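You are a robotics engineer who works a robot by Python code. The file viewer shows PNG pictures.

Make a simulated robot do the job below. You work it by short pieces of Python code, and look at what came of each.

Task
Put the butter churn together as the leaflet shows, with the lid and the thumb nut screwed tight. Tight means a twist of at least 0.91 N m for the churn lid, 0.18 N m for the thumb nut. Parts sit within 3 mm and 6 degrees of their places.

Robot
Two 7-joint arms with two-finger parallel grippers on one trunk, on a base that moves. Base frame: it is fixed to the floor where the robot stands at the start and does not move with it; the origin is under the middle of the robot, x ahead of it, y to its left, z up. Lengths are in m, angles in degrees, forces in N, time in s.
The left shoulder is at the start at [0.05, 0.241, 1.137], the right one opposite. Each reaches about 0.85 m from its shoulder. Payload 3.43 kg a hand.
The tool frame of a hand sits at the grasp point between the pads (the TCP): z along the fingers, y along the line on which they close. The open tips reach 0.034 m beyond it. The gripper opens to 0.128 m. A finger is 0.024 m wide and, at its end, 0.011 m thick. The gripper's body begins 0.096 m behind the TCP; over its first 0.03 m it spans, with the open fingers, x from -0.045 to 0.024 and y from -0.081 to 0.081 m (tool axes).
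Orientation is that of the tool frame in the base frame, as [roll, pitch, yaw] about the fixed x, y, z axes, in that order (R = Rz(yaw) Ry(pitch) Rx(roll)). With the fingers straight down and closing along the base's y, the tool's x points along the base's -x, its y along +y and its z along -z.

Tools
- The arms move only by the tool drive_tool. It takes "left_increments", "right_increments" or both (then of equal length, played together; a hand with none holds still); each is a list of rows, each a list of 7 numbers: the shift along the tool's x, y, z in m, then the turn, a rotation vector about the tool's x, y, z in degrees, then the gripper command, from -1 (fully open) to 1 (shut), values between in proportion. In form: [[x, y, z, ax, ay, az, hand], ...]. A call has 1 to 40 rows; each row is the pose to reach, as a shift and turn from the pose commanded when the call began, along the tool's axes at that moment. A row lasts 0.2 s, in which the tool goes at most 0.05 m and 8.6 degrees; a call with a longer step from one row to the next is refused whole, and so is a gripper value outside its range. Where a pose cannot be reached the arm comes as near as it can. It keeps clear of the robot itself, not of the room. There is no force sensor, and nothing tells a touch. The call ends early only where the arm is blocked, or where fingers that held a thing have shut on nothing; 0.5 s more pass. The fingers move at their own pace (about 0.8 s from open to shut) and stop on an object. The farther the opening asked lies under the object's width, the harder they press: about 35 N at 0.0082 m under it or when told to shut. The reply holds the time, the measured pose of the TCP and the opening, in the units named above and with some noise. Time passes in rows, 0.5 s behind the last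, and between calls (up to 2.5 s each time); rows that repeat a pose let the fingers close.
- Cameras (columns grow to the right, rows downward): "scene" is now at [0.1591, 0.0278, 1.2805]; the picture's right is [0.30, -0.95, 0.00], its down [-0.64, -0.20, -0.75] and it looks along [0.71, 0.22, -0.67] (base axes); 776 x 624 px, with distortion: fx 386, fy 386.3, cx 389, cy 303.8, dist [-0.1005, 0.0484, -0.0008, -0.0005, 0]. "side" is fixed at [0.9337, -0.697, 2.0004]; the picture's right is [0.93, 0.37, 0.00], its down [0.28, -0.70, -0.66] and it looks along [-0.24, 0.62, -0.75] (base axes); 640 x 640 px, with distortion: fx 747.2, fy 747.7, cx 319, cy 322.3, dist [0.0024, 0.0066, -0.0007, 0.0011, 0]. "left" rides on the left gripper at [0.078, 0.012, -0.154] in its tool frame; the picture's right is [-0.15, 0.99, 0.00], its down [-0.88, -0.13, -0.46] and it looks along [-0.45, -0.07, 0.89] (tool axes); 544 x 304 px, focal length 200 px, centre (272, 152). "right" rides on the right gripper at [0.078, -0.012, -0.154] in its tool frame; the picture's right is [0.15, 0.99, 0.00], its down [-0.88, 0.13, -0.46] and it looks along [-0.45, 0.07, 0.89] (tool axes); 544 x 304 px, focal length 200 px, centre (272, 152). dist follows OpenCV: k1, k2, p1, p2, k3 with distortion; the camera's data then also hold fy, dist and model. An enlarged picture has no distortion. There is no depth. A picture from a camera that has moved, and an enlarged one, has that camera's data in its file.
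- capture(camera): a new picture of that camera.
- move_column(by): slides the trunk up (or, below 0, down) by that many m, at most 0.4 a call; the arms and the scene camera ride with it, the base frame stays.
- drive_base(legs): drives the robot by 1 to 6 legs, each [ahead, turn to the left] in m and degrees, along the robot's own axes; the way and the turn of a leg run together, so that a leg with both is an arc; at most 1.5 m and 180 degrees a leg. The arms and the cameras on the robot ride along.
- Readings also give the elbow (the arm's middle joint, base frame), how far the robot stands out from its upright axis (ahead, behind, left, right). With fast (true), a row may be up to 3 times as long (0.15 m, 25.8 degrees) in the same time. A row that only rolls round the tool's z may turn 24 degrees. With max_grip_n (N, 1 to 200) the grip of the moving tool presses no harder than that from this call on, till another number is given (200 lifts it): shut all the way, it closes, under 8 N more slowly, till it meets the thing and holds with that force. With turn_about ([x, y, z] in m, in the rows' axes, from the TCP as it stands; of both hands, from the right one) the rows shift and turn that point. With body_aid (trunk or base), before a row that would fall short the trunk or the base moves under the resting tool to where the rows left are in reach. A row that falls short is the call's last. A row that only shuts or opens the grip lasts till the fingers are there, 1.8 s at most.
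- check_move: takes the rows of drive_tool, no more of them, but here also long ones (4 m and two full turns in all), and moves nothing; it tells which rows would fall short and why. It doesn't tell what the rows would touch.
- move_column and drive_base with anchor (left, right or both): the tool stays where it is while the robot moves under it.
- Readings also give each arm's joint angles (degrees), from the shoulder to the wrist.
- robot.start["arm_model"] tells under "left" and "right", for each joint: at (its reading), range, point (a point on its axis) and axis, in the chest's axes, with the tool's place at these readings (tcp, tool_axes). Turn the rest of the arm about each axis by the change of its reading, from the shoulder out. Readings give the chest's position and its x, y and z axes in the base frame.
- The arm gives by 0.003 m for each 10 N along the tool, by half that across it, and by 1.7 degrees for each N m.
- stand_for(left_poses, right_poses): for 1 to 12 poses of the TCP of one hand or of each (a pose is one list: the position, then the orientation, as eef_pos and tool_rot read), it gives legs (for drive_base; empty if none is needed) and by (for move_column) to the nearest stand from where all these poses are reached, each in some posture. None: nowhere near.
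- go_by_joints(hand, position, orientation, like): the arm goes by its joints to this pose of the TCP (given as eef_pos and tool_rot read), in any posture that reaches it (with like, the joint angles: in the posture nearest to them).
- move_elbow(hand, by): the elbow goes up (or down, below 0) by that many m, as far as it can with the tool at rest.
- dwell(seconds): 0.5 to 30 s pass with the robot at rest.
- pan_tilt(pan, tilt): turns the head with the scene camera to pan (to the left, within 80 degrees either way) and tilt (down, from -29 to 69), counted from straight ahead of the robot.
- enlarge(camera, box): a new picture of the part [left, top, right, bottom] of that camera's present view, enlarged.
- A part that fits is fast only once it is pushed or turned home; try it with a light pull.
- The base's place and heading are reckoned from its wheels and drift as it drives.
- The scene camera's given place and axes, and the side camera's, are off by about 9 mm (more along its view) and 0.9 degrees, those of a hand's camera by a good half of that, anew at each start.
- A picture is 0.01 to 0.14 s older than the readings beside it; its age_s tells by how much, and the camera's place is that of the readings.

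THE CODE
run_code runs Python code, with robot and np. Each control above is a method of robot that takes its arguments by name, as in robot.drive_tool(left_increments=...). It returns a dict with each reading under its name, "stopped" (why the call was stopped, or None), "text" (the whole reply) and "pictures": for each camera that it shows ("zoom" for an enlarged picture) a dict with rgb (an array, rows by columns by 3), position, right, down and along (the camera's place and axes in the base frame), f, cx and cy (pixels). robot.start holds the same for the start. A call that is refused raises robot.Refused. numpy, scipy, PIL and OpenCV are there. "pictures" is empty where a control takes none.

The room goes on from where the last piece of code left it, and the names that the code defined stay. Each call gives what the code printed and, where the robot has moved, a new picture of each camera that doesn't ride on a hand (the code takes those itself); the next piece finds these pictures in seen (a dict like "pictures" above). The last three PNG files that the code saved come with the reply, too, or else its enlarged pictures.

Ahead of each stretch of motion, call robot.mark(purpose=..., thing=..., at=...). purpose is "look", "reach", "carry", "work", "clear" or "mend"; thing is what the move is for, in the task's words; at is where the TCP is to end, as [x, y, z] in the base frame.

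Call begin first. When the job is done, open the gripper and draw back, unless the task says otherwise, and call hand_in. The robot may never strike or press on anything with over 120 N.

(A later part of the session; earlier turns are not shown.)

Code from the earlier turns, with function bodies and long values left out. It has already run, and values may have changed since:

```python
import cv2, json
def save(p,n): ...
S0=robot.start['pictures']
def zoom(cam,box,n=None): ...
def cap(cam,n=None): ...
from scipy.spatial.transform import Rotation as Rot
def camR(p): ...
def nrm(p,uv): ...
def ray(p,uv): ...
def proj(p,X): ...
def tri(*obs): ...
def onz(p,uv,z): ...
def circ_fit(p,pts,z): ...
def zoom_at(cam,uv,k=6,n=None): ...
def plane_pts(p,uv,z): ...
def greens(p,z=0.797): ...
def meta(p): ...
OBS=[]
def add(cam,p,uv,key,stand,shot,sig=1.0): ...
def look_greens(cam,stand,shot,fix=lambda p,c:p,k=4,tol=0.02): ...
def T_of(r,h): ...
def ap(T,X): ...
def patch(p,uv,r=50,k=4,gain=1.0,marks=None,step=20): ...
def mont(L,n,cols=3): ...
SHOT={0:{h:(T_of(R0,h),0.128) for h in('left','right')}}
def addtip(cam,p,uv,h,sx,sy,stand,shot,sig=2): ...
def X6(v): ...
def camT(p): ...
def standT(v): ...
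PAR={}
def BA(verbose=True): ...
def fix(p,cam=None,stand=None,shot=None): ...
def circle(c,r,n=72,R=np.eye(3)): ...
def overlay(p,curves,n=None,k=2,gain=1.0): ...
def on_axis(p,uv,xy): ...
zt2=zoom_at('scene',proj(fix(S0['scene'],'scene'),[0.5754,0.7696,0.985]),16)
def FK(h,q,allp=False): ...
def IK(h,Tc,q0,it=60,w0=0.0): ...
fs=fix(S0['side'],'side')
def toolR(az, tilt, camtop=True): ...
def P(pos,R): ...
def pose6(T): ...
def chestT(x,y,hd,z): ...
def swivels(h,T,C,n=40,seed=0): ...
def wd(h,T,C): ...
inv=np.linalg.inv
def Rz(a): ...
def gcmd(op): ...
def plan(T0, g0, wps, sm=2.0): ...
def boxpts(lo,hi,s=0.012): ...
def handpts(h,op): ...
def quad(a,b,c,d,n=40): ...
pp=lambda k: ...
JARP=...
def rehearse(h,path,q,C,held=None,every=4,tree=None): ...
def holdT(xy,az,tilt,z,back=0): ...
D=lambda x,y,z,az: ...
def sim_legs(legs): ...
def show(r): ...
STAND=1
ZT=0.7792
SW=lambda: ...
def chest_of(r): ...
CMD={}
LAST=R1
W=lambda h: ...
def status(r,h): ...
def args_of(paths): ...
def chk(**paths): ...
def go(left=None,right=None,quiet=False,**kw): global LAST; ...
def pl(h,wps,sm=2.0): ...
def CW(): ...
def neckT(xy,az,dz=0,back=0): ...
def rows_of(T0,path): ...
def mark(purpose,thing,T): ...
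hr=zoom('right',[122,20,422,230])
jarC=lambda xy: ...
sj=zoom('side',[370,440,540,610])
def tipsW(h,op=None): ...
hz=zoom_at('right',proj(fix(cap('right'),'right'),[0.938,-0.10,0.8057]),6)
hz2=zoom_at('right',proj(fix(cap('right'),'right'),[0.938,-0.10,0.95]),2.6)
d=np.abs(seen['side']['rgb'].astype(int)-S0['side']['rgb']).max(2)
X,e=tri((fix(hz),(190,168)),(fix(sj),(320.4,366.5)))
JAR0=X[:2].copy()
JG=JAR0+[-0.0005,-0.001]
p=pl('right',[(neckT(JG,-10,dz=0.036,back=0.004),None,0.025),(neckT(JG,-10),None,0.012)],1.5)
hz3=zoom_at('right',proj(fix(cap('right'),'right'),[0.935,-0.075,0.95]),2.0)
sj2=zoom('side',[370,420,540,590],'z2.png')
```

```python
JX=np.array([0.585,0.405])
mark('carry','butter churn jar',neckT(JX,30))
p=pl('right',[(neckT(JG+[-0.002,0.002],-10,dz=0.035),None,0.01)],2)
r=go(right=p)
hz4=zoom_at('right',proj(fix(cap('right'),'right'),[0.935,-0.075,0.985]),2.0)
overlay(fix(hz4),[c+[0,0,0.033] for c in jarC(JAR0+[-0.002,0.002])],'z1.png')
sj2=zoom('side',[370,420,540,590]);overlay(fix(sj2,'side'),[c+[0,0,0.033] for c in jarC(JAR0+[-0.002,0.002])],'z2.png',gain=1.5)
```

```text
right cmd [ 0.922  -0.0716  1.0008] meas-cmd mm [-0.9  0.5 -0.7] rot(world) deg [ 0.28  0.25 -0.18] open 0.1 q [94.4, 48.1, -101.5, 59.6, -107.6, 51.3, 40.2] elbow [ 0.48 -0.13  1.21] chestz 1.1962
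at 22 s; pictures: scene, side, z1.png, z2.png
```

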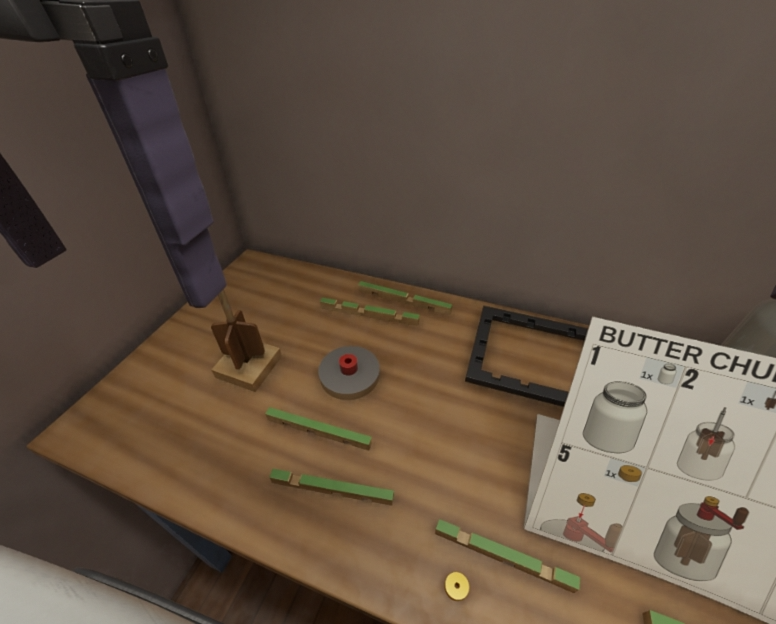

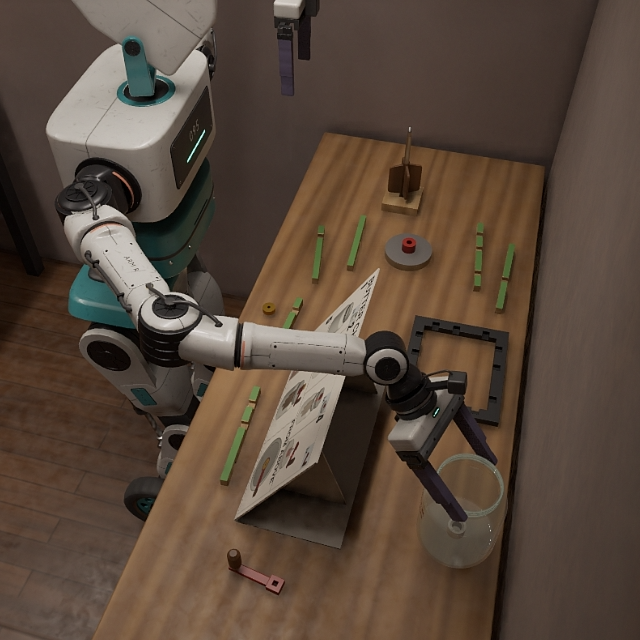

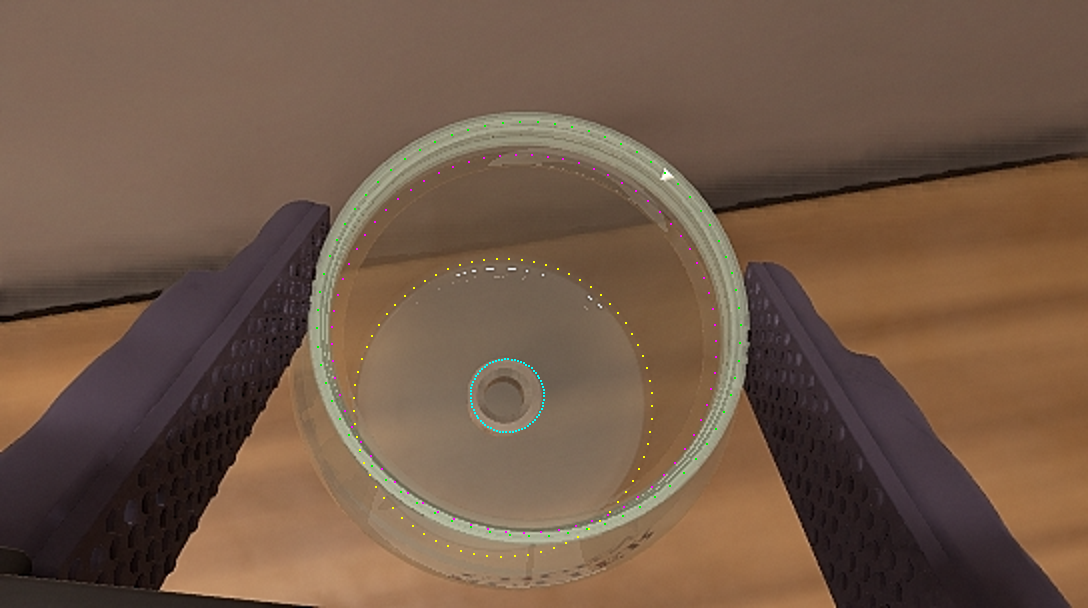

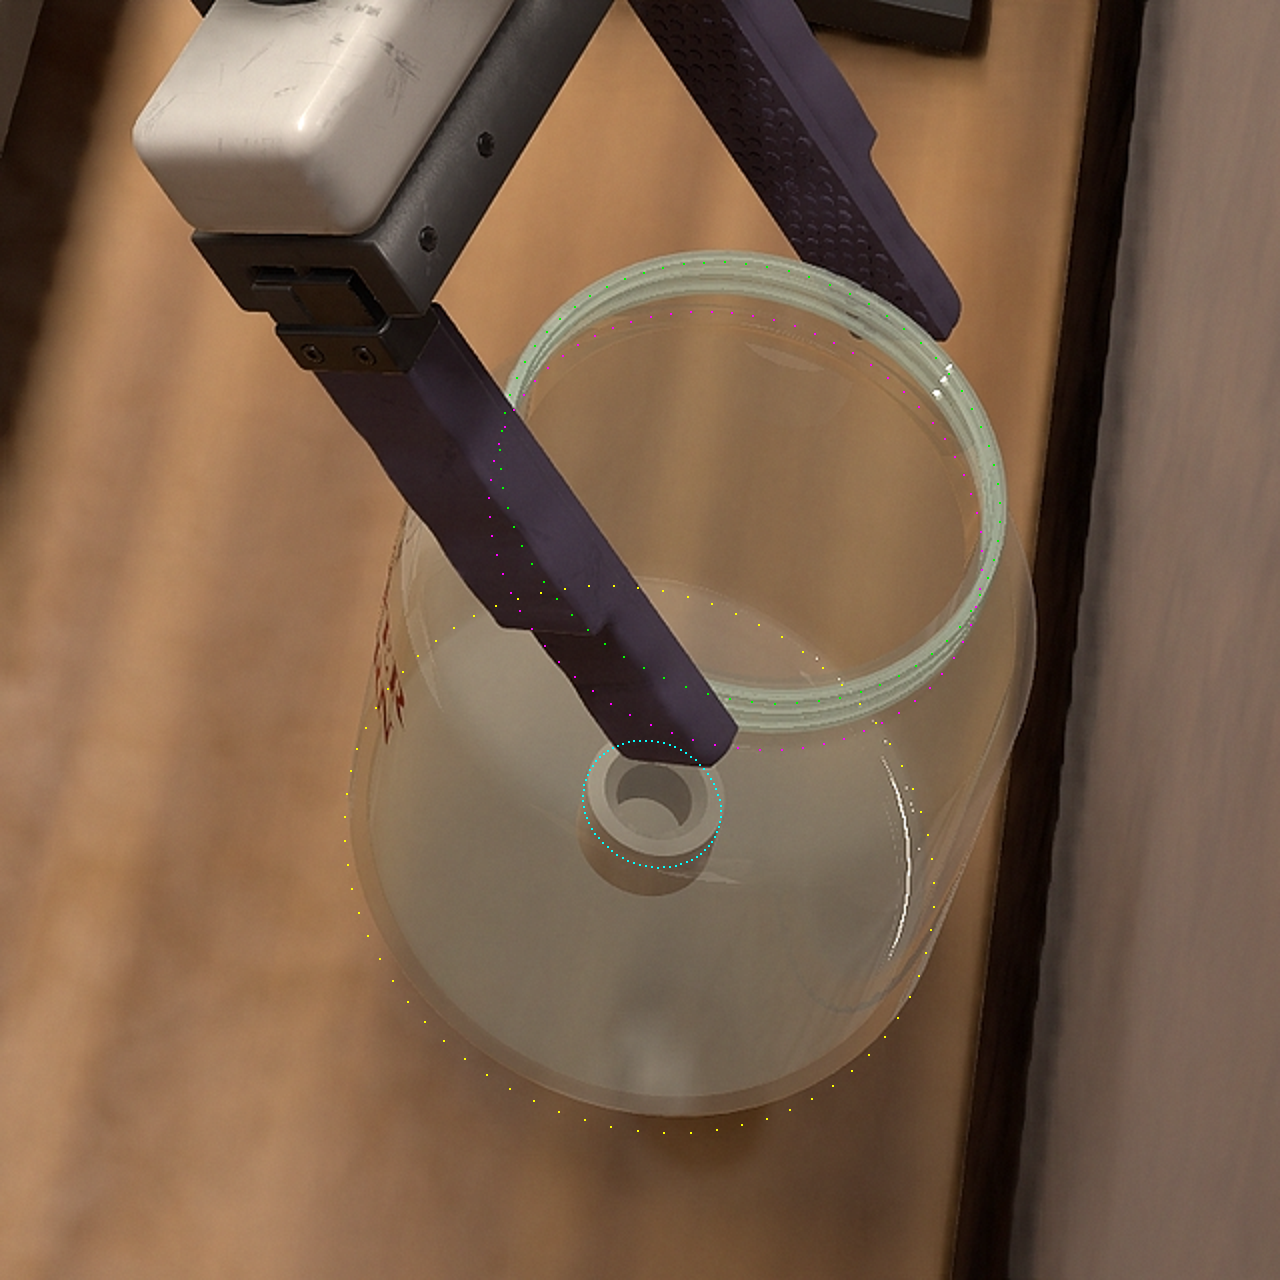

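```python
held=ap(inv(neckT(JG,-10)),JARP+np.r_[JAR0,ZT])
p2=pl('right',[(neckT([0.915,0.0],-3,0.085),None,0.03),(neckT([0.885,0.13],8,0.11),None,0.035),(neckT([0.82,0.31],22,0.12),None,0.035),(neckT([0.71,0.405],30,0.115),None,0.035),(neckT(JX,30,0.045),None,0.03),(neckT(JX,30,0.008),None,0.012),(neckT(JX,30,-0.001),None,0.004)],3)
rehearse('right',p2,LAST['right_joint angles'],CW(),held,3);chk(right=p2)
a=zoom('scene',[290,320,560,540]);overlay(fix(a,'scene'),[circle([*JX,ZT],0.066)],'z1.png',k=1)
```

```text
0 [ 0.921 -0.067  1.004] [  95.   48. -102.   61. -108.   51.   40.] err 0.0000 arm 0.096 hand 0.079 zmin 0.970 elbow [ 0.49 -0.13  1.21] held 0.120
3 [ 0.907 -0.01   1.041] [  99.   48. -101.   69. -108.   56.   42.] err 0.0000 arm 0.129 hand 0.100 zmin 1.007 elbow [ 0.48 -0.13  1.23] held 0.118
6 [0.885 0.082 1.067] [ 102.   44. -100.   76. -108.   60.   44.] err 0.0000 arm 0.153 hand 0.115 zmin 1.033 elbow [ 0.49 -0.11  1.24] held 0.111
9 [0.856 0.179 1.079] [ 103.   37.  -99.   81. -108.   61.   48.] err 0.0000 arm 0.165 hand 0.107 zmin 1.045 elbow [ 0.51 -0.08  1.25] held 0.095
12 [0.821 0.274 1.084] [ 104.   29.  -98.   83. -108.   62.   51.] err 0.0000 arm 0.171 hand 0.099 zmin 1.050 elbow [ 0.52 -0.04  1.26] held 0.071
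15 [0.758 0.35  1.083] [ 105.   22.  -97.   90. -110.   64.   58.] err 0.0000 arm 0.178 hand 0.087 zmin 1.050 elbow [ 0.53 -0.    1.27] held 0.054
18 [0.681 0.398 1.068] [ 105.   18.  -97.  100. -114.   68.   70.] err 0.0000 arm 0.195 hand 0.080 zmin 1.035 elbow [0.53 0.02 1.27] held 0.078
21 [0.604 0.4   1.026] [ 103.   16. -100.  114. -122.   73.   86.] err 0.0000 arm 0.205 hand 0.106 zmin 0.993 elbow [0.54 0.03 1.26] held 0.088
24 [0.576 0.4   0.988] [ 100.   13. -104.  118. -128.   75.   94.] err 0.0000 arm 0.197 hand 0.109 zmin 0.954 elbow [0.54 0.05 1.24] held 0.091
27 [0.576 0.4   0.967] [  97.   13. -106.  118. -132.   74.   95.] err 0.0000 arm 0.186 hand 0.101 zmin 0.934 elbow [0.54 0.05 1.23] held 0.092
29 [0.576 0.4   0.965] [  97.   13. -106.  118. -132.   74.   96.] err 0.0000 arm 0.184 hand 0.100 zmin 0.931 elbow [0.54 0.05 1.23] held 0.092
rows {'right': 30} every row is in reach
at 22 s; pictures: scene, side, z1.png
```

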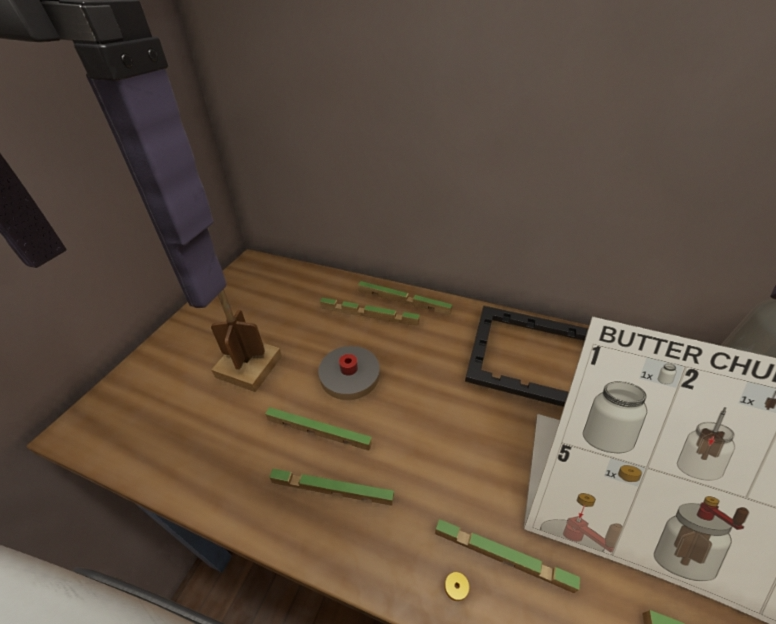

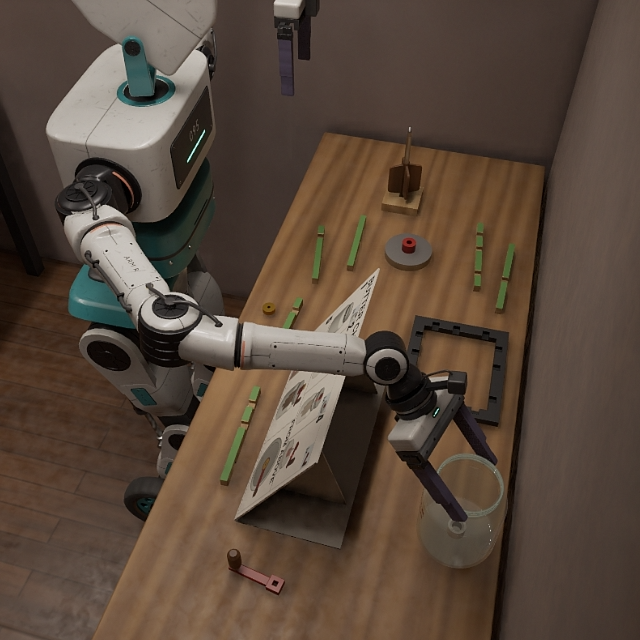

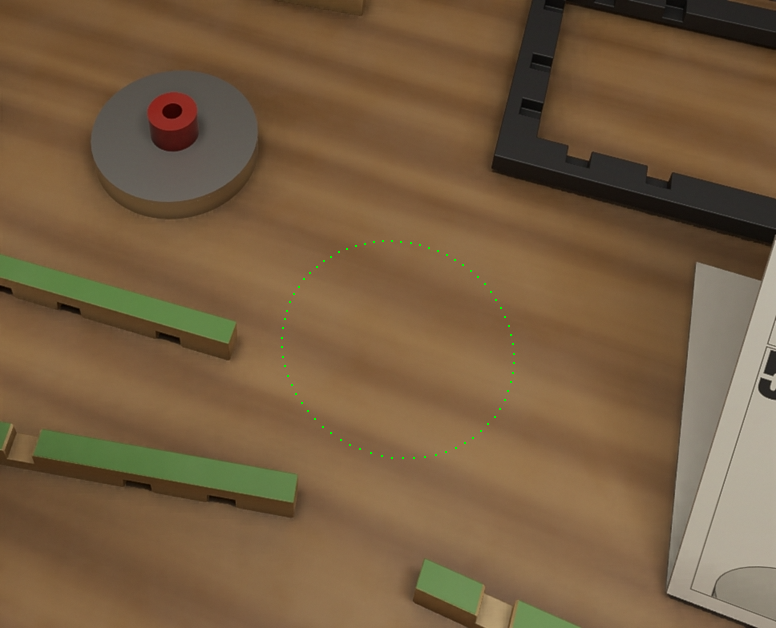

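```python
r=go(right=p2)
a=zoom('scene',[290,220,600,520]);overlay(fix(a,'scene'),jarC(JX),'z1.png',k=1,gain=1.5)
b=zoom_at('side',proj(fs,[*JX,0.87]),4);overlay(fix(b,'side'),jarC(JX),'z2.png',k=1,gain=1.5)
hz4=zoom_at('right',proj(fix(cap('right'),'right'),[*JX,0.95]),2.0);overlay(fix(hz4),jarC(JX),'z3.png')
```

```text
right cmd [0.5758 0.3997 0.9648] meas-cmd mm [0.5 1.4 0.9] rot(world) deg [-0.23  0.1  -0.  ] open 0.1 q [97.8, 12.2, -106.4, 117.2, -131.5, 73.1, 95.7] elbow [0.54 0.05 1.23] chestz 1.198
at 28 s; pictures: scene, side, z1.png, z2.png, z3.png
```

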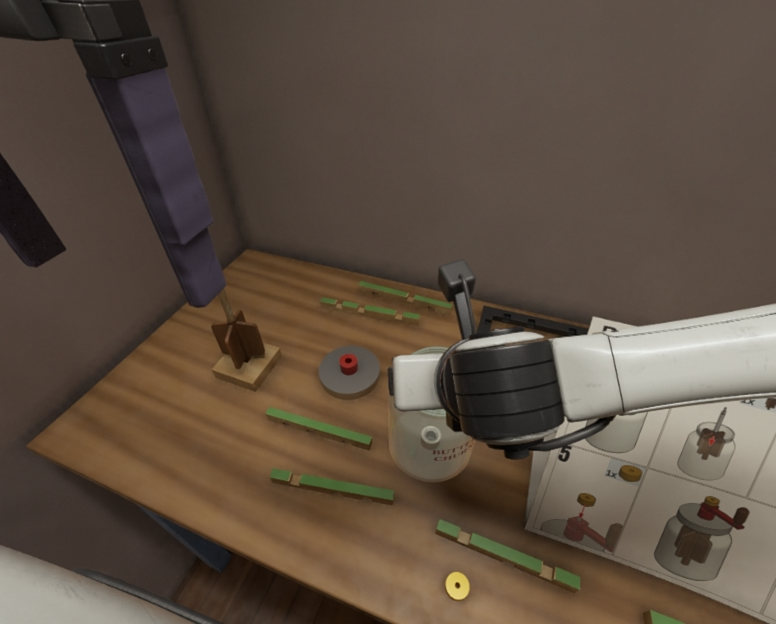

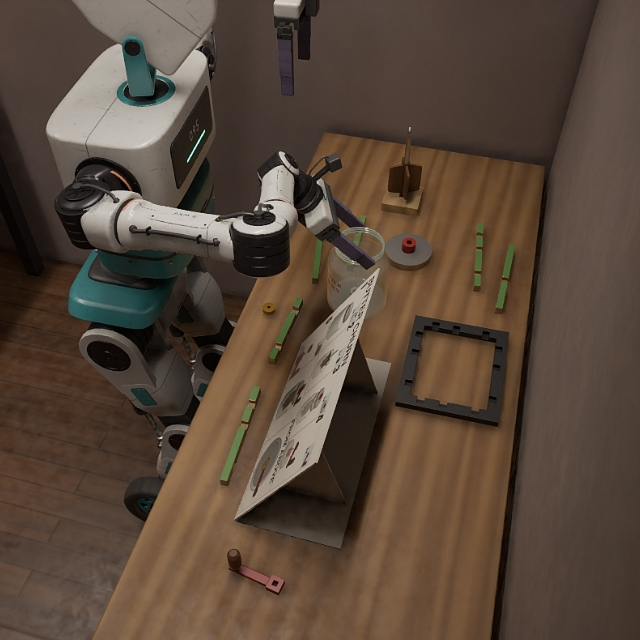

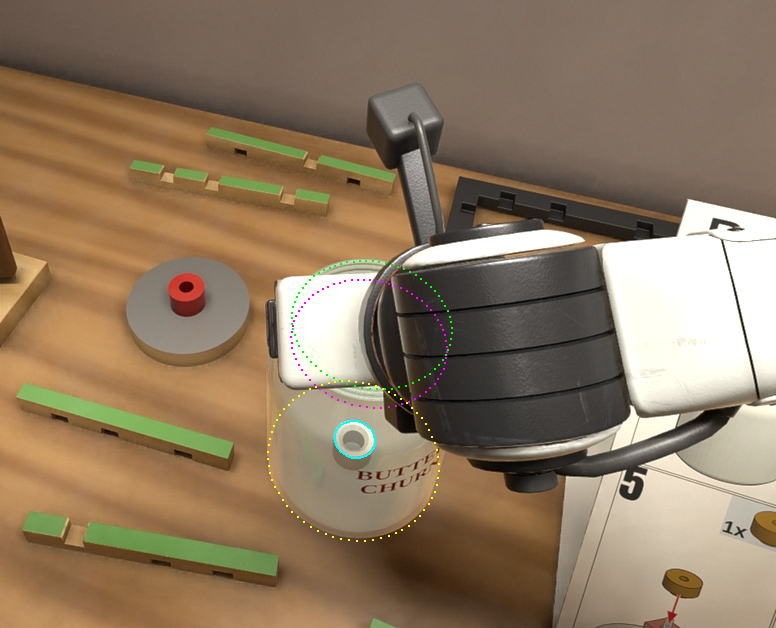

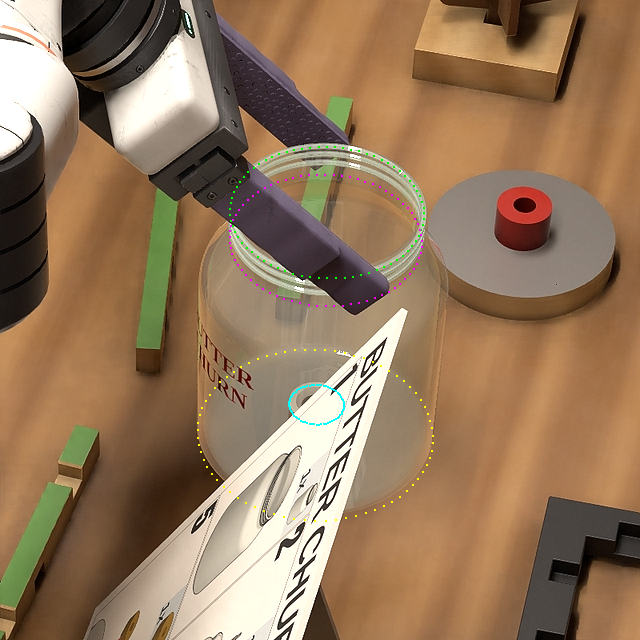

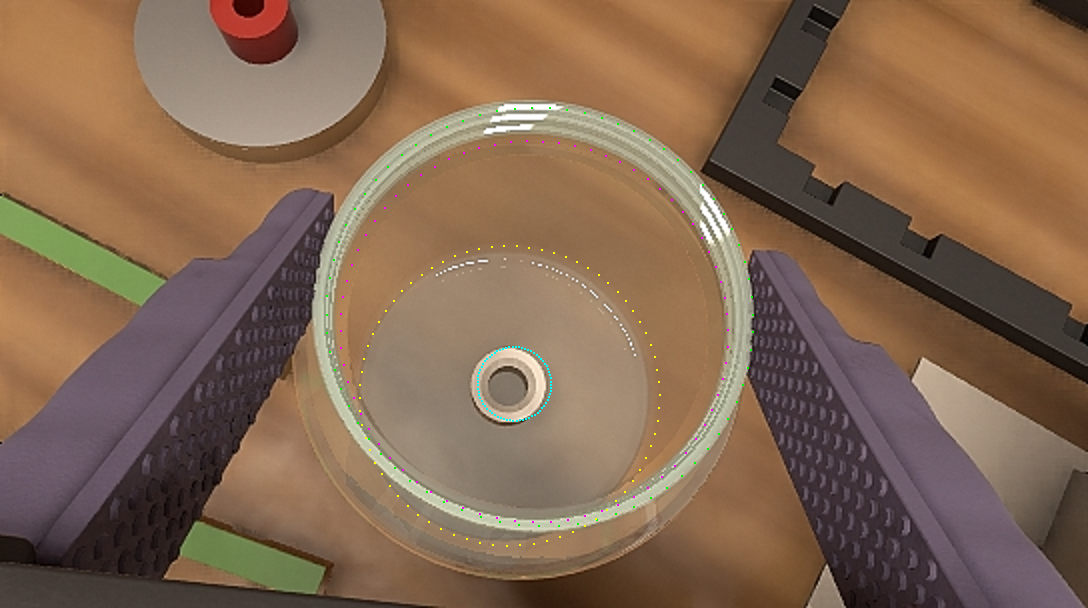

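```python
T0=W('right');WAIT=D(0.55,0.16,1.07,355)
m1=P([0.555,0.31,1.06],Rot.from_rotvec(Rz(30)@[0,-22,0],degrees=True).as_matrix()@toolR(255,90,False))
p3=[(T0,-1.0)]+plan(T0,-1,[(neckT(JX,30,0.045,0.005),None,0.025),(m1,),(WAIT,)],2.5)
rehearse('right',p3,LAST['right_joint angles'],CW(),every=3)
t=robot.check_move(**args_of({'right':p3}))['text'];print(t)
assert 'every row' in t
mark('clear','butter churn jar',WAIT)
r=go(right=p3)
c=cap('right','z1.png')
```

```text
0 [0.576 0.4   0.965] [  98.   12. -107.  117. -132.   73.   96.] err 0.0000 arm 0.186 hand 0.072 zmin 0.931 elbow [0.54 0.05 1.23] 
3 [0.573 0.396 1.004] [ 102.   14. -103.  119. -125.   74.   92.] err 0.0000 arm 0.210 hand 0.075 zmin 0.969 elbow [0.54 0.04 1.26] 
6 [0.565 0.36  1.034] [ 109.   21. -101.  121. -109.   71.   66.] err 0.0000 arm 0.234 hand 0.060 zmin 0.988 elbow [0.52 0.   1.29] 
9 [0.557 0.318 1.055] [ 114.   27. -100.  121.  -93.   73.   34.] err 0.0000 arm 0.250 hand 0.045 zmin 1.001 elbow [ 0.51 -0.03  1.31] 
12 [0.554 0.282 1.062] [115.  34. -98. 121. -86.  74.   4.] err 0.0000 arm 0.250 hand 0.040 zmin 1.008 elbow [ 0.5  -0.07  1.31] 
15 [0.553 0.248 1.064] [113.  40. -97. 120. -79.  77. -27.] err 0.0000 arm 0.247 hand 0.043 zmin 1.013 elbow [ 0.49 -0.1   1.29] 
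18 [0.552 0.214 1.066] [112.  44. -95. 119. -74.  83. -56.] err 0.0000 arm 0.244 hand 0.053 zmin 1.021 elbow [ 0.48 -0.11  1.29] 
21 [0.551 0.18  1.069] [112.  47. -95. 117. -72.  90. -82.] err 0.0000 arm 0.243 hand 0.072 zmin 1.030 elbow [ 0.48 -0.12  1.28] 
24 [0.55 0.16 1.07] [112.  48. -94. 117. -72.  94. -96.] err 0.0000 arm 0.244 hand 0.087 zmin 1.036 elbow [ 0.47 -0.13  1.28] 
every row is in reach
right cmd [0.55 0.16 1.07] meas-cmd mm [-0.1  0.   0.1] rot(world) deg [ 0.02  0.2  -0.08] open 0.1278 q [110.7, 47.5, -92.8, 116.4, -71.7, 94.9, -96.2] elbow [ 0.47 -0.13  1.27] chestz 1.196
at 35 s; pictures: scene, side, z1.png
```

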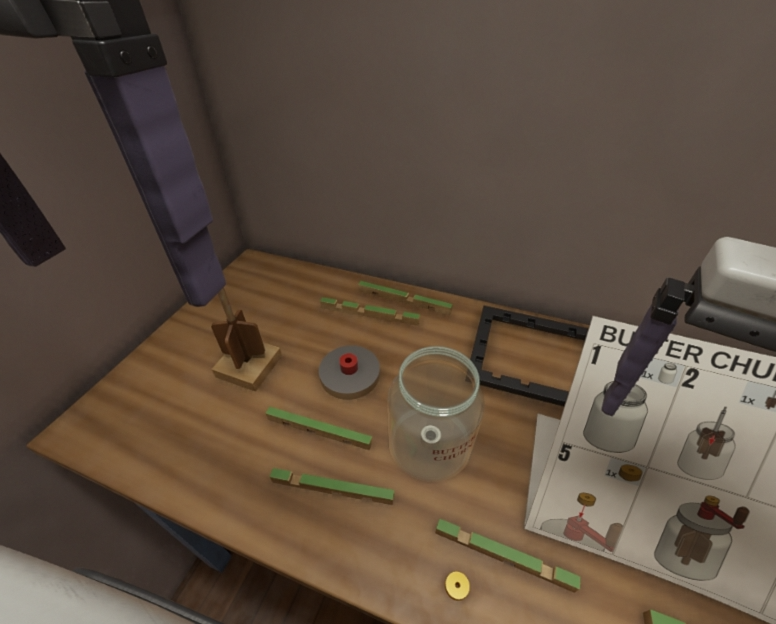

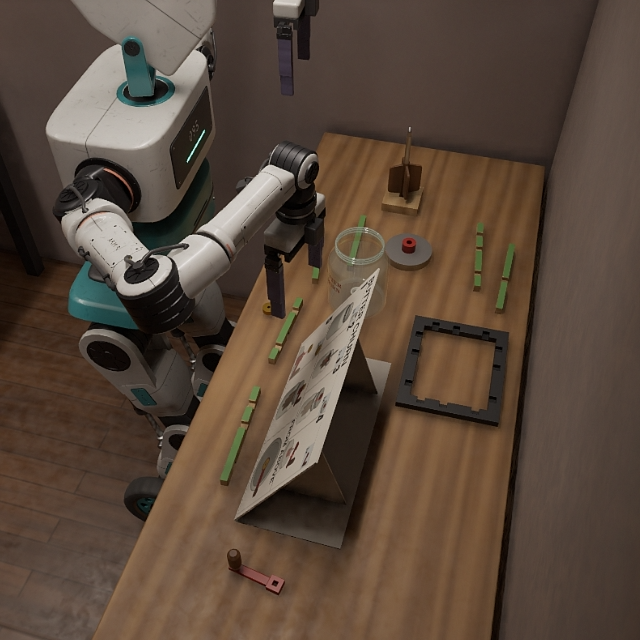

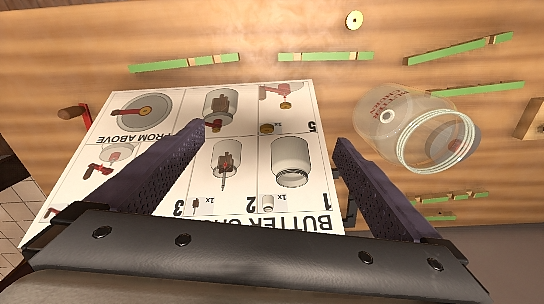

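```python
DX=pp('dtip')[:2].copy();AZL=105
Tt=D(*DX,1.10,AZL)
qa=np.array(LAST['left_joint angles']);qb,e=IK('left',inv(CW())@Tt,[102,55,-84,80,-84,103,-45]);print(qb,e)
for s in np.linspace(0,1,7):
    T,Pj,_=FK('left',qa*(1-s)+qb*s,True);print((CW()@T)[:3,3],ap(CW(),Pj[3]))
mark('reach','dasher',D(*DX,0.985,AZL))
v=pose6(inv(SW())@Tt)
r=robot.go_by_joints(hand='left',position=v[:3],orientation=v[3:],like=[float(x) for x in qb]);LAST=r;print(r['stopped'],r['time_s'])
CMD['left']=inv(SW())@Tt;status(r,'left');status(r,'right')
c=cap('left');hl=zoom_at('left',proj(fix(c,'left'),[*DX,0.92]),3);overlay(fix(hl),[[[*DX,z] for z in(1.002,0.9785,0.9015)]],'z1.png',gain=1.5)
```

```text
[103.8481  56.6275 -85.0079  75.4976 -86.597  107.9106 -64.6713] 1.4283093585253262e-06
[0.3783 0.5684 1.2315] [0.133  0.7369 1.4227]
[0.3895 0.6711 1.2485] [0.0785 0.7774 1.3619]
[0.3954 0.7514 1.2185] [0.0658 0.8091 1.2882]
[0.4233 0.7891 1.1608] [0.0959 0.8296 1.2245]
[0.4734 0.787  1.1081] [0.1572 0.8361 1.1907]
[0.5285 0.7699 1.0831] [0.2297 0.8265 1.1973]
[0.575  0.7682 1.1   ] [0.2911 0.7997 1.2426]
None 38.5
left cmd [0.575  0.7682 1.1   ] meas-cmd mm [-0.5 -0.2  0.4] rot(world) deg [-0.14 -0.24 -0.08] open 0.1282 q [102.8, 56.6, -83.3, 75.5, -87.4, 108.4, -64.6] elbow [0.29 0.8  1.24] chestz 1.1958
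right cmd [0.55 0.16 1.07] meas-cmd mm [ 0.7 -0.6  1.1] rot(world) deg [ 0.12  0.19 -0.18] open 0.1278 q [111.5, 47.6, -93.7, 116.3, -71.4, 94.5, -96.5] elbow [ 0.47 -0.13  1.28] chestz 1.1958
at 39 s; pictures: scene, side, z1.png
```

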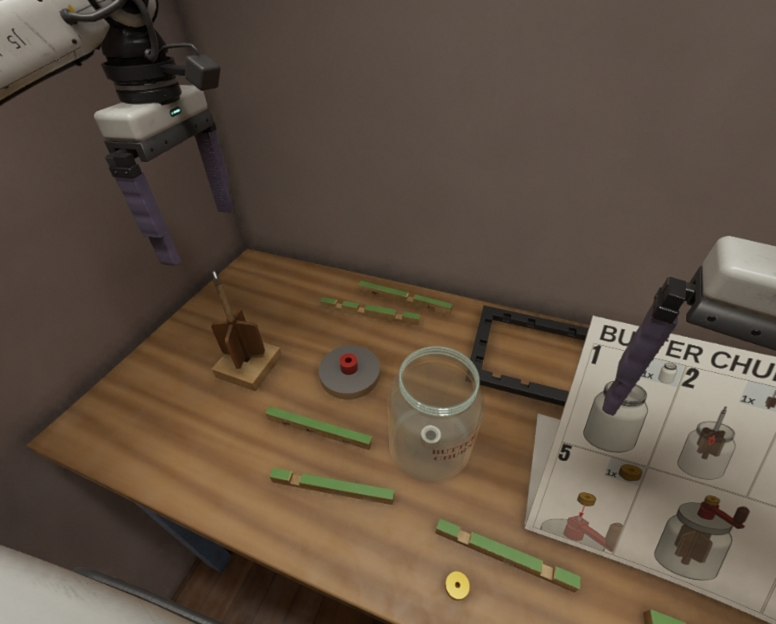

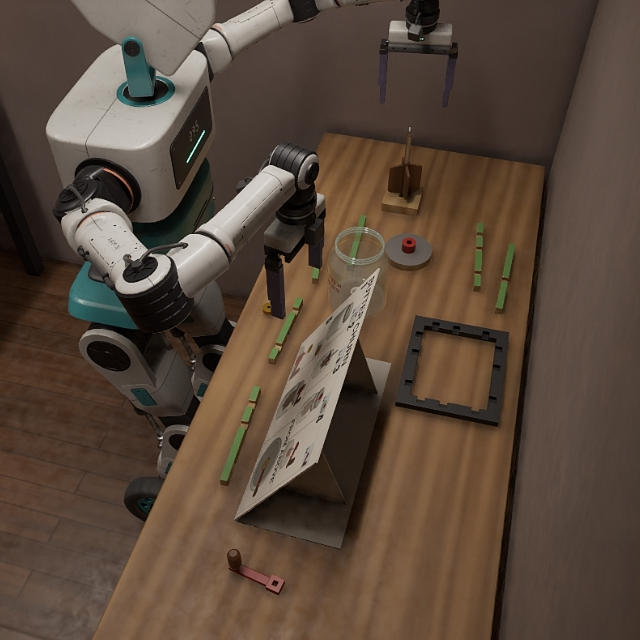

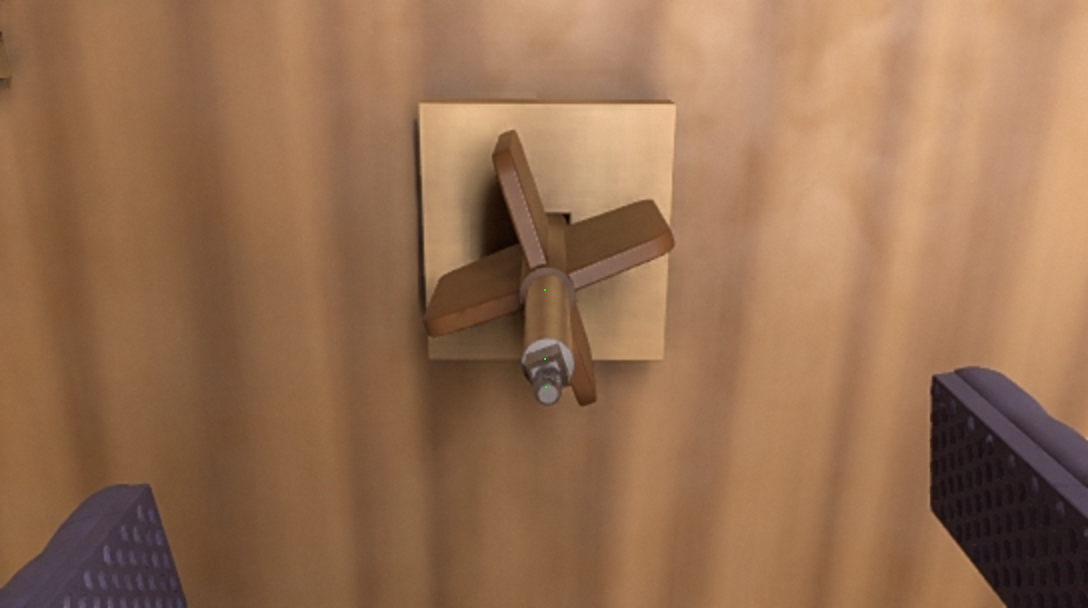

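```python
import io,contextlib
def avgT(h):
    T=T_of(LAST,h);F=chest_of(LAST)@FK(h,LAST[h+'_joint angles']);T[:3,3]=(2*T[:3,3]+F[:3,3]+2*CMD[h][:3,3])/5;return T
def newshot():
    s=max(max(SHOT),max(o['shot'] for o in OBS))+1;SHOT[s]={h:(avgT(h),LAST[h+'_opening']) for h in('left','right')};return s
def greens_quiet(cams,s):
    n=len(OBS)
    with contextlib.redirect_stdout(io.StringIO()):
        for cam in cams: look_greens(cam,STAND,s,fix=fix,tol=0.005)
    print('added',[(o['cam'][0:2],o['key']) for o in OBS[n:]])
s=newshot();greens_quiet(('scene','left','right'),s)
def views(X,cams,k=6,r=55,kk=4,gain=1.3):
    ps={};L=[]
    for cam in cams:
        p=zoom_at(cam,proj(fix(cap(cam),cam),X),k);ps[cam]=p;u=proj(fix(p),X);L.append(patch(p,u,r,kk,gain,u));print(cam,u.round(1),end='; ')
    print();return ps,L
v1,L1=views([*DX,1.0025],('scene','side','left'))
v2,L2=views([0.5845,0.4062,0.8055],('scene','right'))
v3,L3=views(pp('nut'),('right',))
mont(L1+L2+L3,'z1.png')
```

```text
added [('sc', 'g0'), ('sc', 'g1'), ('sc', 'g2'), ('sc', 'g5'), ('sc', 'g3'), ('sc', 'g4'), ('sc', 'g6'), ('sc', 'g7'), ('sc', 'g8'), ('sc', 'g9'), ('sc', 'g10'), ('sc', 'g11'), ('le', 'g3'), ('le', 'g4'), ('ri', 'g0'), ('ri', 'g1'), ('ri', 'g2'), ('ri', 'g3'), ('ri', 'g4'), ('ri', 'g6'), ('ri', 'g9'), ('ri', 'g10'), ('ri', 'g12'), ('ri', 'g11'), ('ri', 'g13'), ('ri', 'g14')]
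scene [395.8 315. ]; side [320.6 320.4]; left [273.  152.1]; 
scene [385.3 309.5]; right [271.5 153. ]; 
right [273.1 118.5];
at 39 s; pictures: z1.png
```

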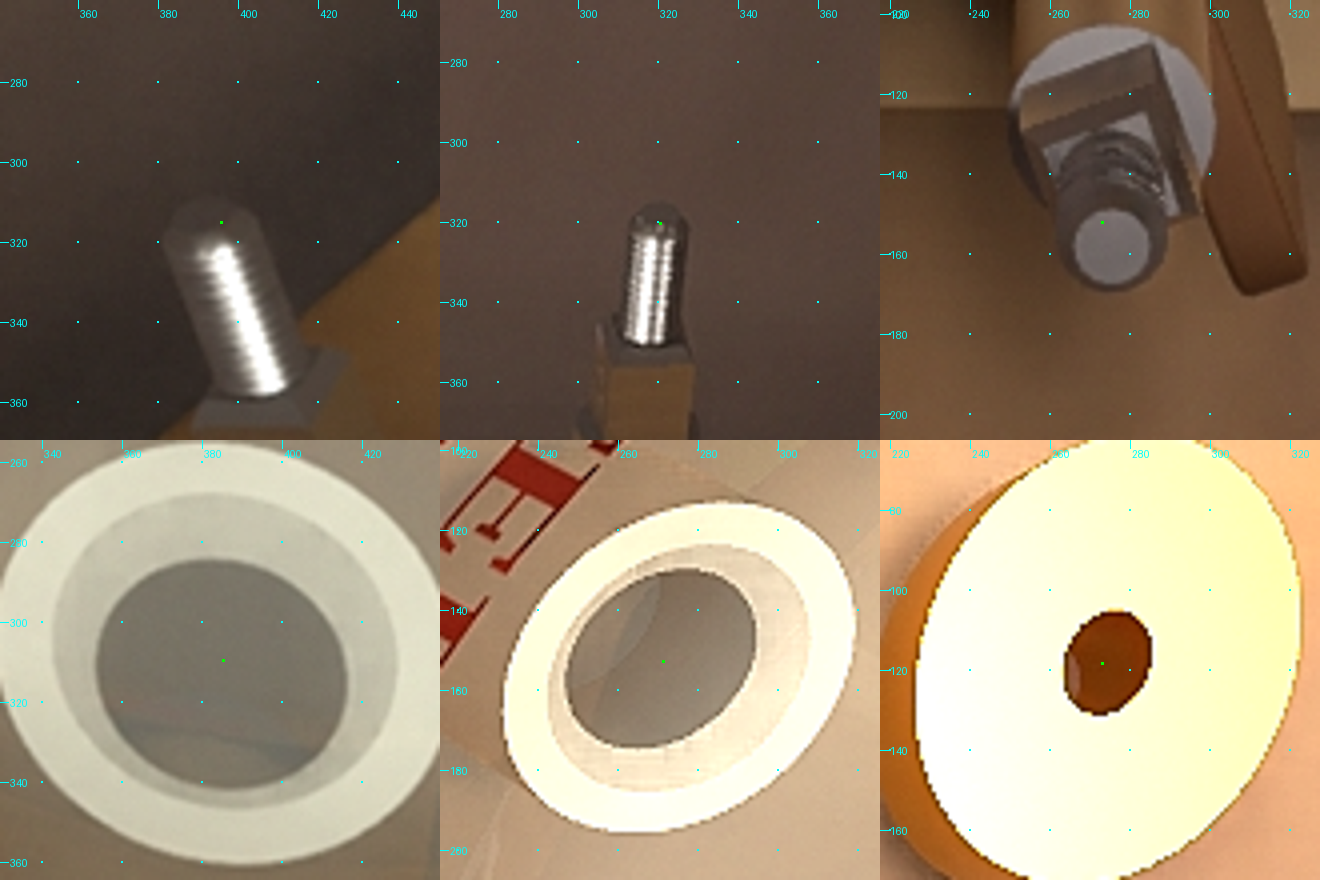

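```python
OBS[:]=[o for o in OBS if o['key']!='dtip']
add('scene',zt2,(293,168),'dtip',0,0,3)
add('scene',v1['scene'],(392.5,314),'dtip',1,s,1.2);add('side',v1['side'],(320.5,318),'dtip',1,s,1);add('left',v1['left'],(275.3,158.2),'dtip',1,s,0.7)
add('scene',v2['scene'],(385.6,307.2),'sock',1,s,0.7);add('right',v2['right'],(275.2,154.2),'sock',1,s,0.7);add('right',v3['right'],(274.5,118.2),'nut',1,s,0.7)
BA(False);print(pp('dtip'),pp('sock'),PAR['s',1],PAR['gz'])
DX=pp('dtip')[:2].copy()
Tg=D(*DX,0.975,AZL)
p=pl('left',[(D(*DX,1.02,AZL),gcmd(0.06),0.03),(Tg,gcmd(0.035),0.018)],2)+[(Tg,1.0)]
mark('reach','dasher',Tg)
r=go(left=p)
hl=zoom_at('left',proj(fix(cap('left'),'left'),[*DX,0.95]),2);overlay(fix(hl),[[[*DX,z] for z in(1.002,0.9785,0.9015)]],'z1.png',gain=1.5)
b=zoom_at('side',proj(fs,[*DX,0.91]),5,'z2.png')
```

```text
rms 0.8211285818545626
 out right 2 g0 [-12.9   1.5]
[0.5748 0.7691 1.0029] [0.5843 0.4062 0.8071] [ 0.006  -0.0007  0.0053] [0.7988]
left cmd [0.5748 0.7691 0.975 ] meas-cmd mm [-0.1 -1.1  1.2] rot(world) deg [ 0.17  0.15 -0.1 ] open 0.0115 q [89.1, 60.4, -85.9, 81.8, -91.0, 93.3, -63.1] elbow [0.28 0.81 1.2 ] chestz 1.1959
at 41 s; pictures: scene, side, z1.png, z2.png
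```

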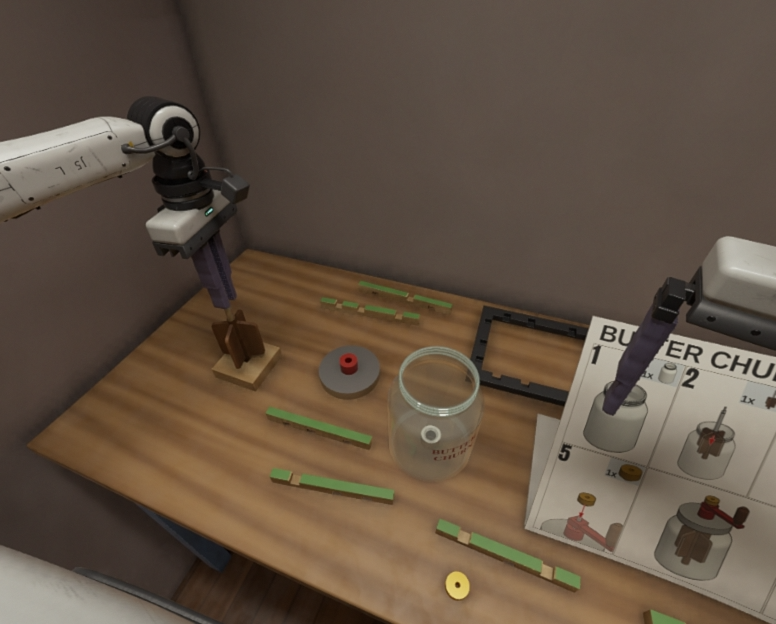

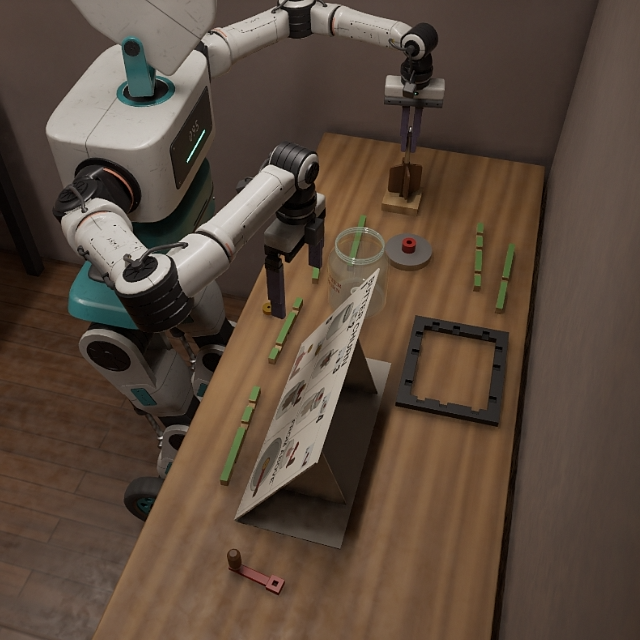

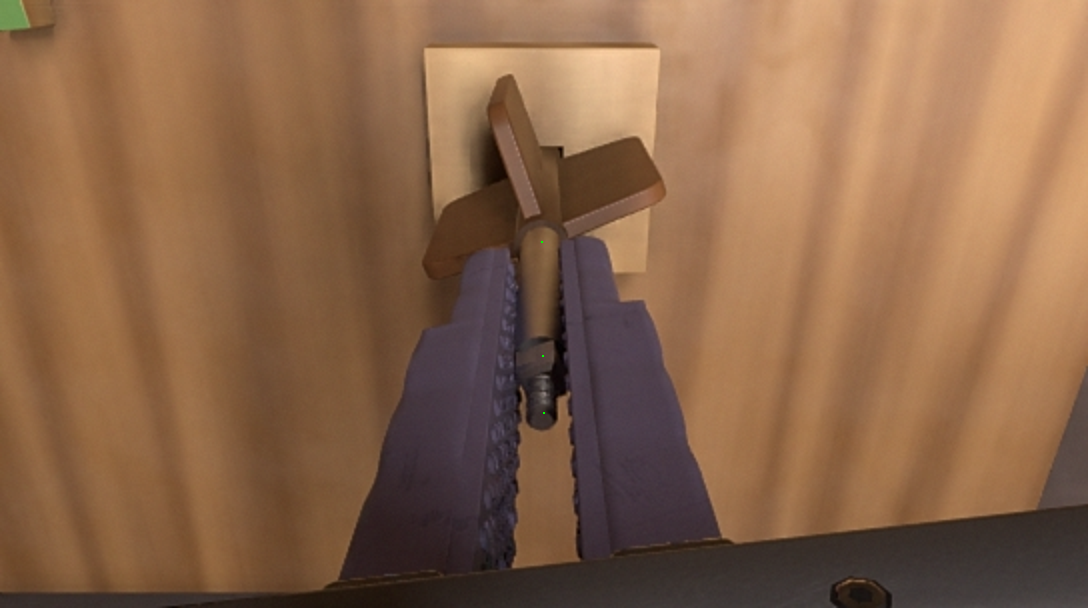

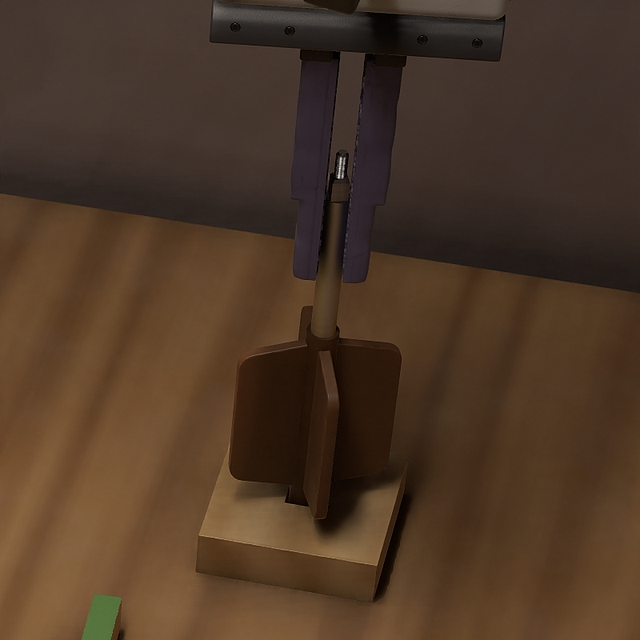

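```python
OBS[:]=[o for o in OBS if not(o['cam']=='right' and o['shot']==2 and o['key']=='g0')];BA(False)
JX=pp('sock')[:2].copy();print(pp('sock'))
T0=W('left');x,y=T0[:2,3]
p=pl('left',[(D(x,y,1.015,AZL),None,0.014),(D(x,y-0.02,1.07,AZL),None,0.03),(D(x+.002,0.67,1.15,AZL),),(D(0.58,0.56,1.178,AZL),),(D(JX[0],JX[1]+0.02,1.178,AZL),None,0.035),(D(*JX,1.16,AZL),None,0.015)],2.5)
t=robot.check_move(**args_of({'left':p}))['text'];print(len(p),t);assert 'every row' in t
mark('carry','dasher',D(*JX,0.98,AZL))
r=go(left=p)
X=np.r_[JX,1.0]
ax=[[[*JX,z] for z in np.arange(0.96,1.2,0.01)],circle([*JX,0.95],0.05)]
a=zoom_at('scene',proj(fix(cap('scene'),'scene'),X+[0,0,0.03]),3.2);overlay(fix(a),ax,'z1.png',k=1,gain=1.5)
b=zoom_at('side',proj(fs,X+[0,0,0.05]),4);overlay(fix(b),ax,'z2.png',k=1,gain=1.5)
c=zoom_at('right',proj(fix(cap('right'),'right'),X),2.5);overlay(fix(c),ax,'z3.png')
```

```text
rms 0.3141252572623698
[0.5842 0.4061 0.8073]
19 every row is in reach
left cmd [0.5842 0.4061 1.16  ] meas-cmd mm [-0.4 -0.7 -0. ] rot(world) deg [ 0.19  0.05 -0.1 ] open 0.0115 q [118.2, 16.9, -93.0, 80.9, -64.0, 99.5, -19.0] elbow [0.4  0.64 1.34] chestz 1.1964
at 45 s; pictures: scene, side, z1.png, z2.png, z3.png
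```

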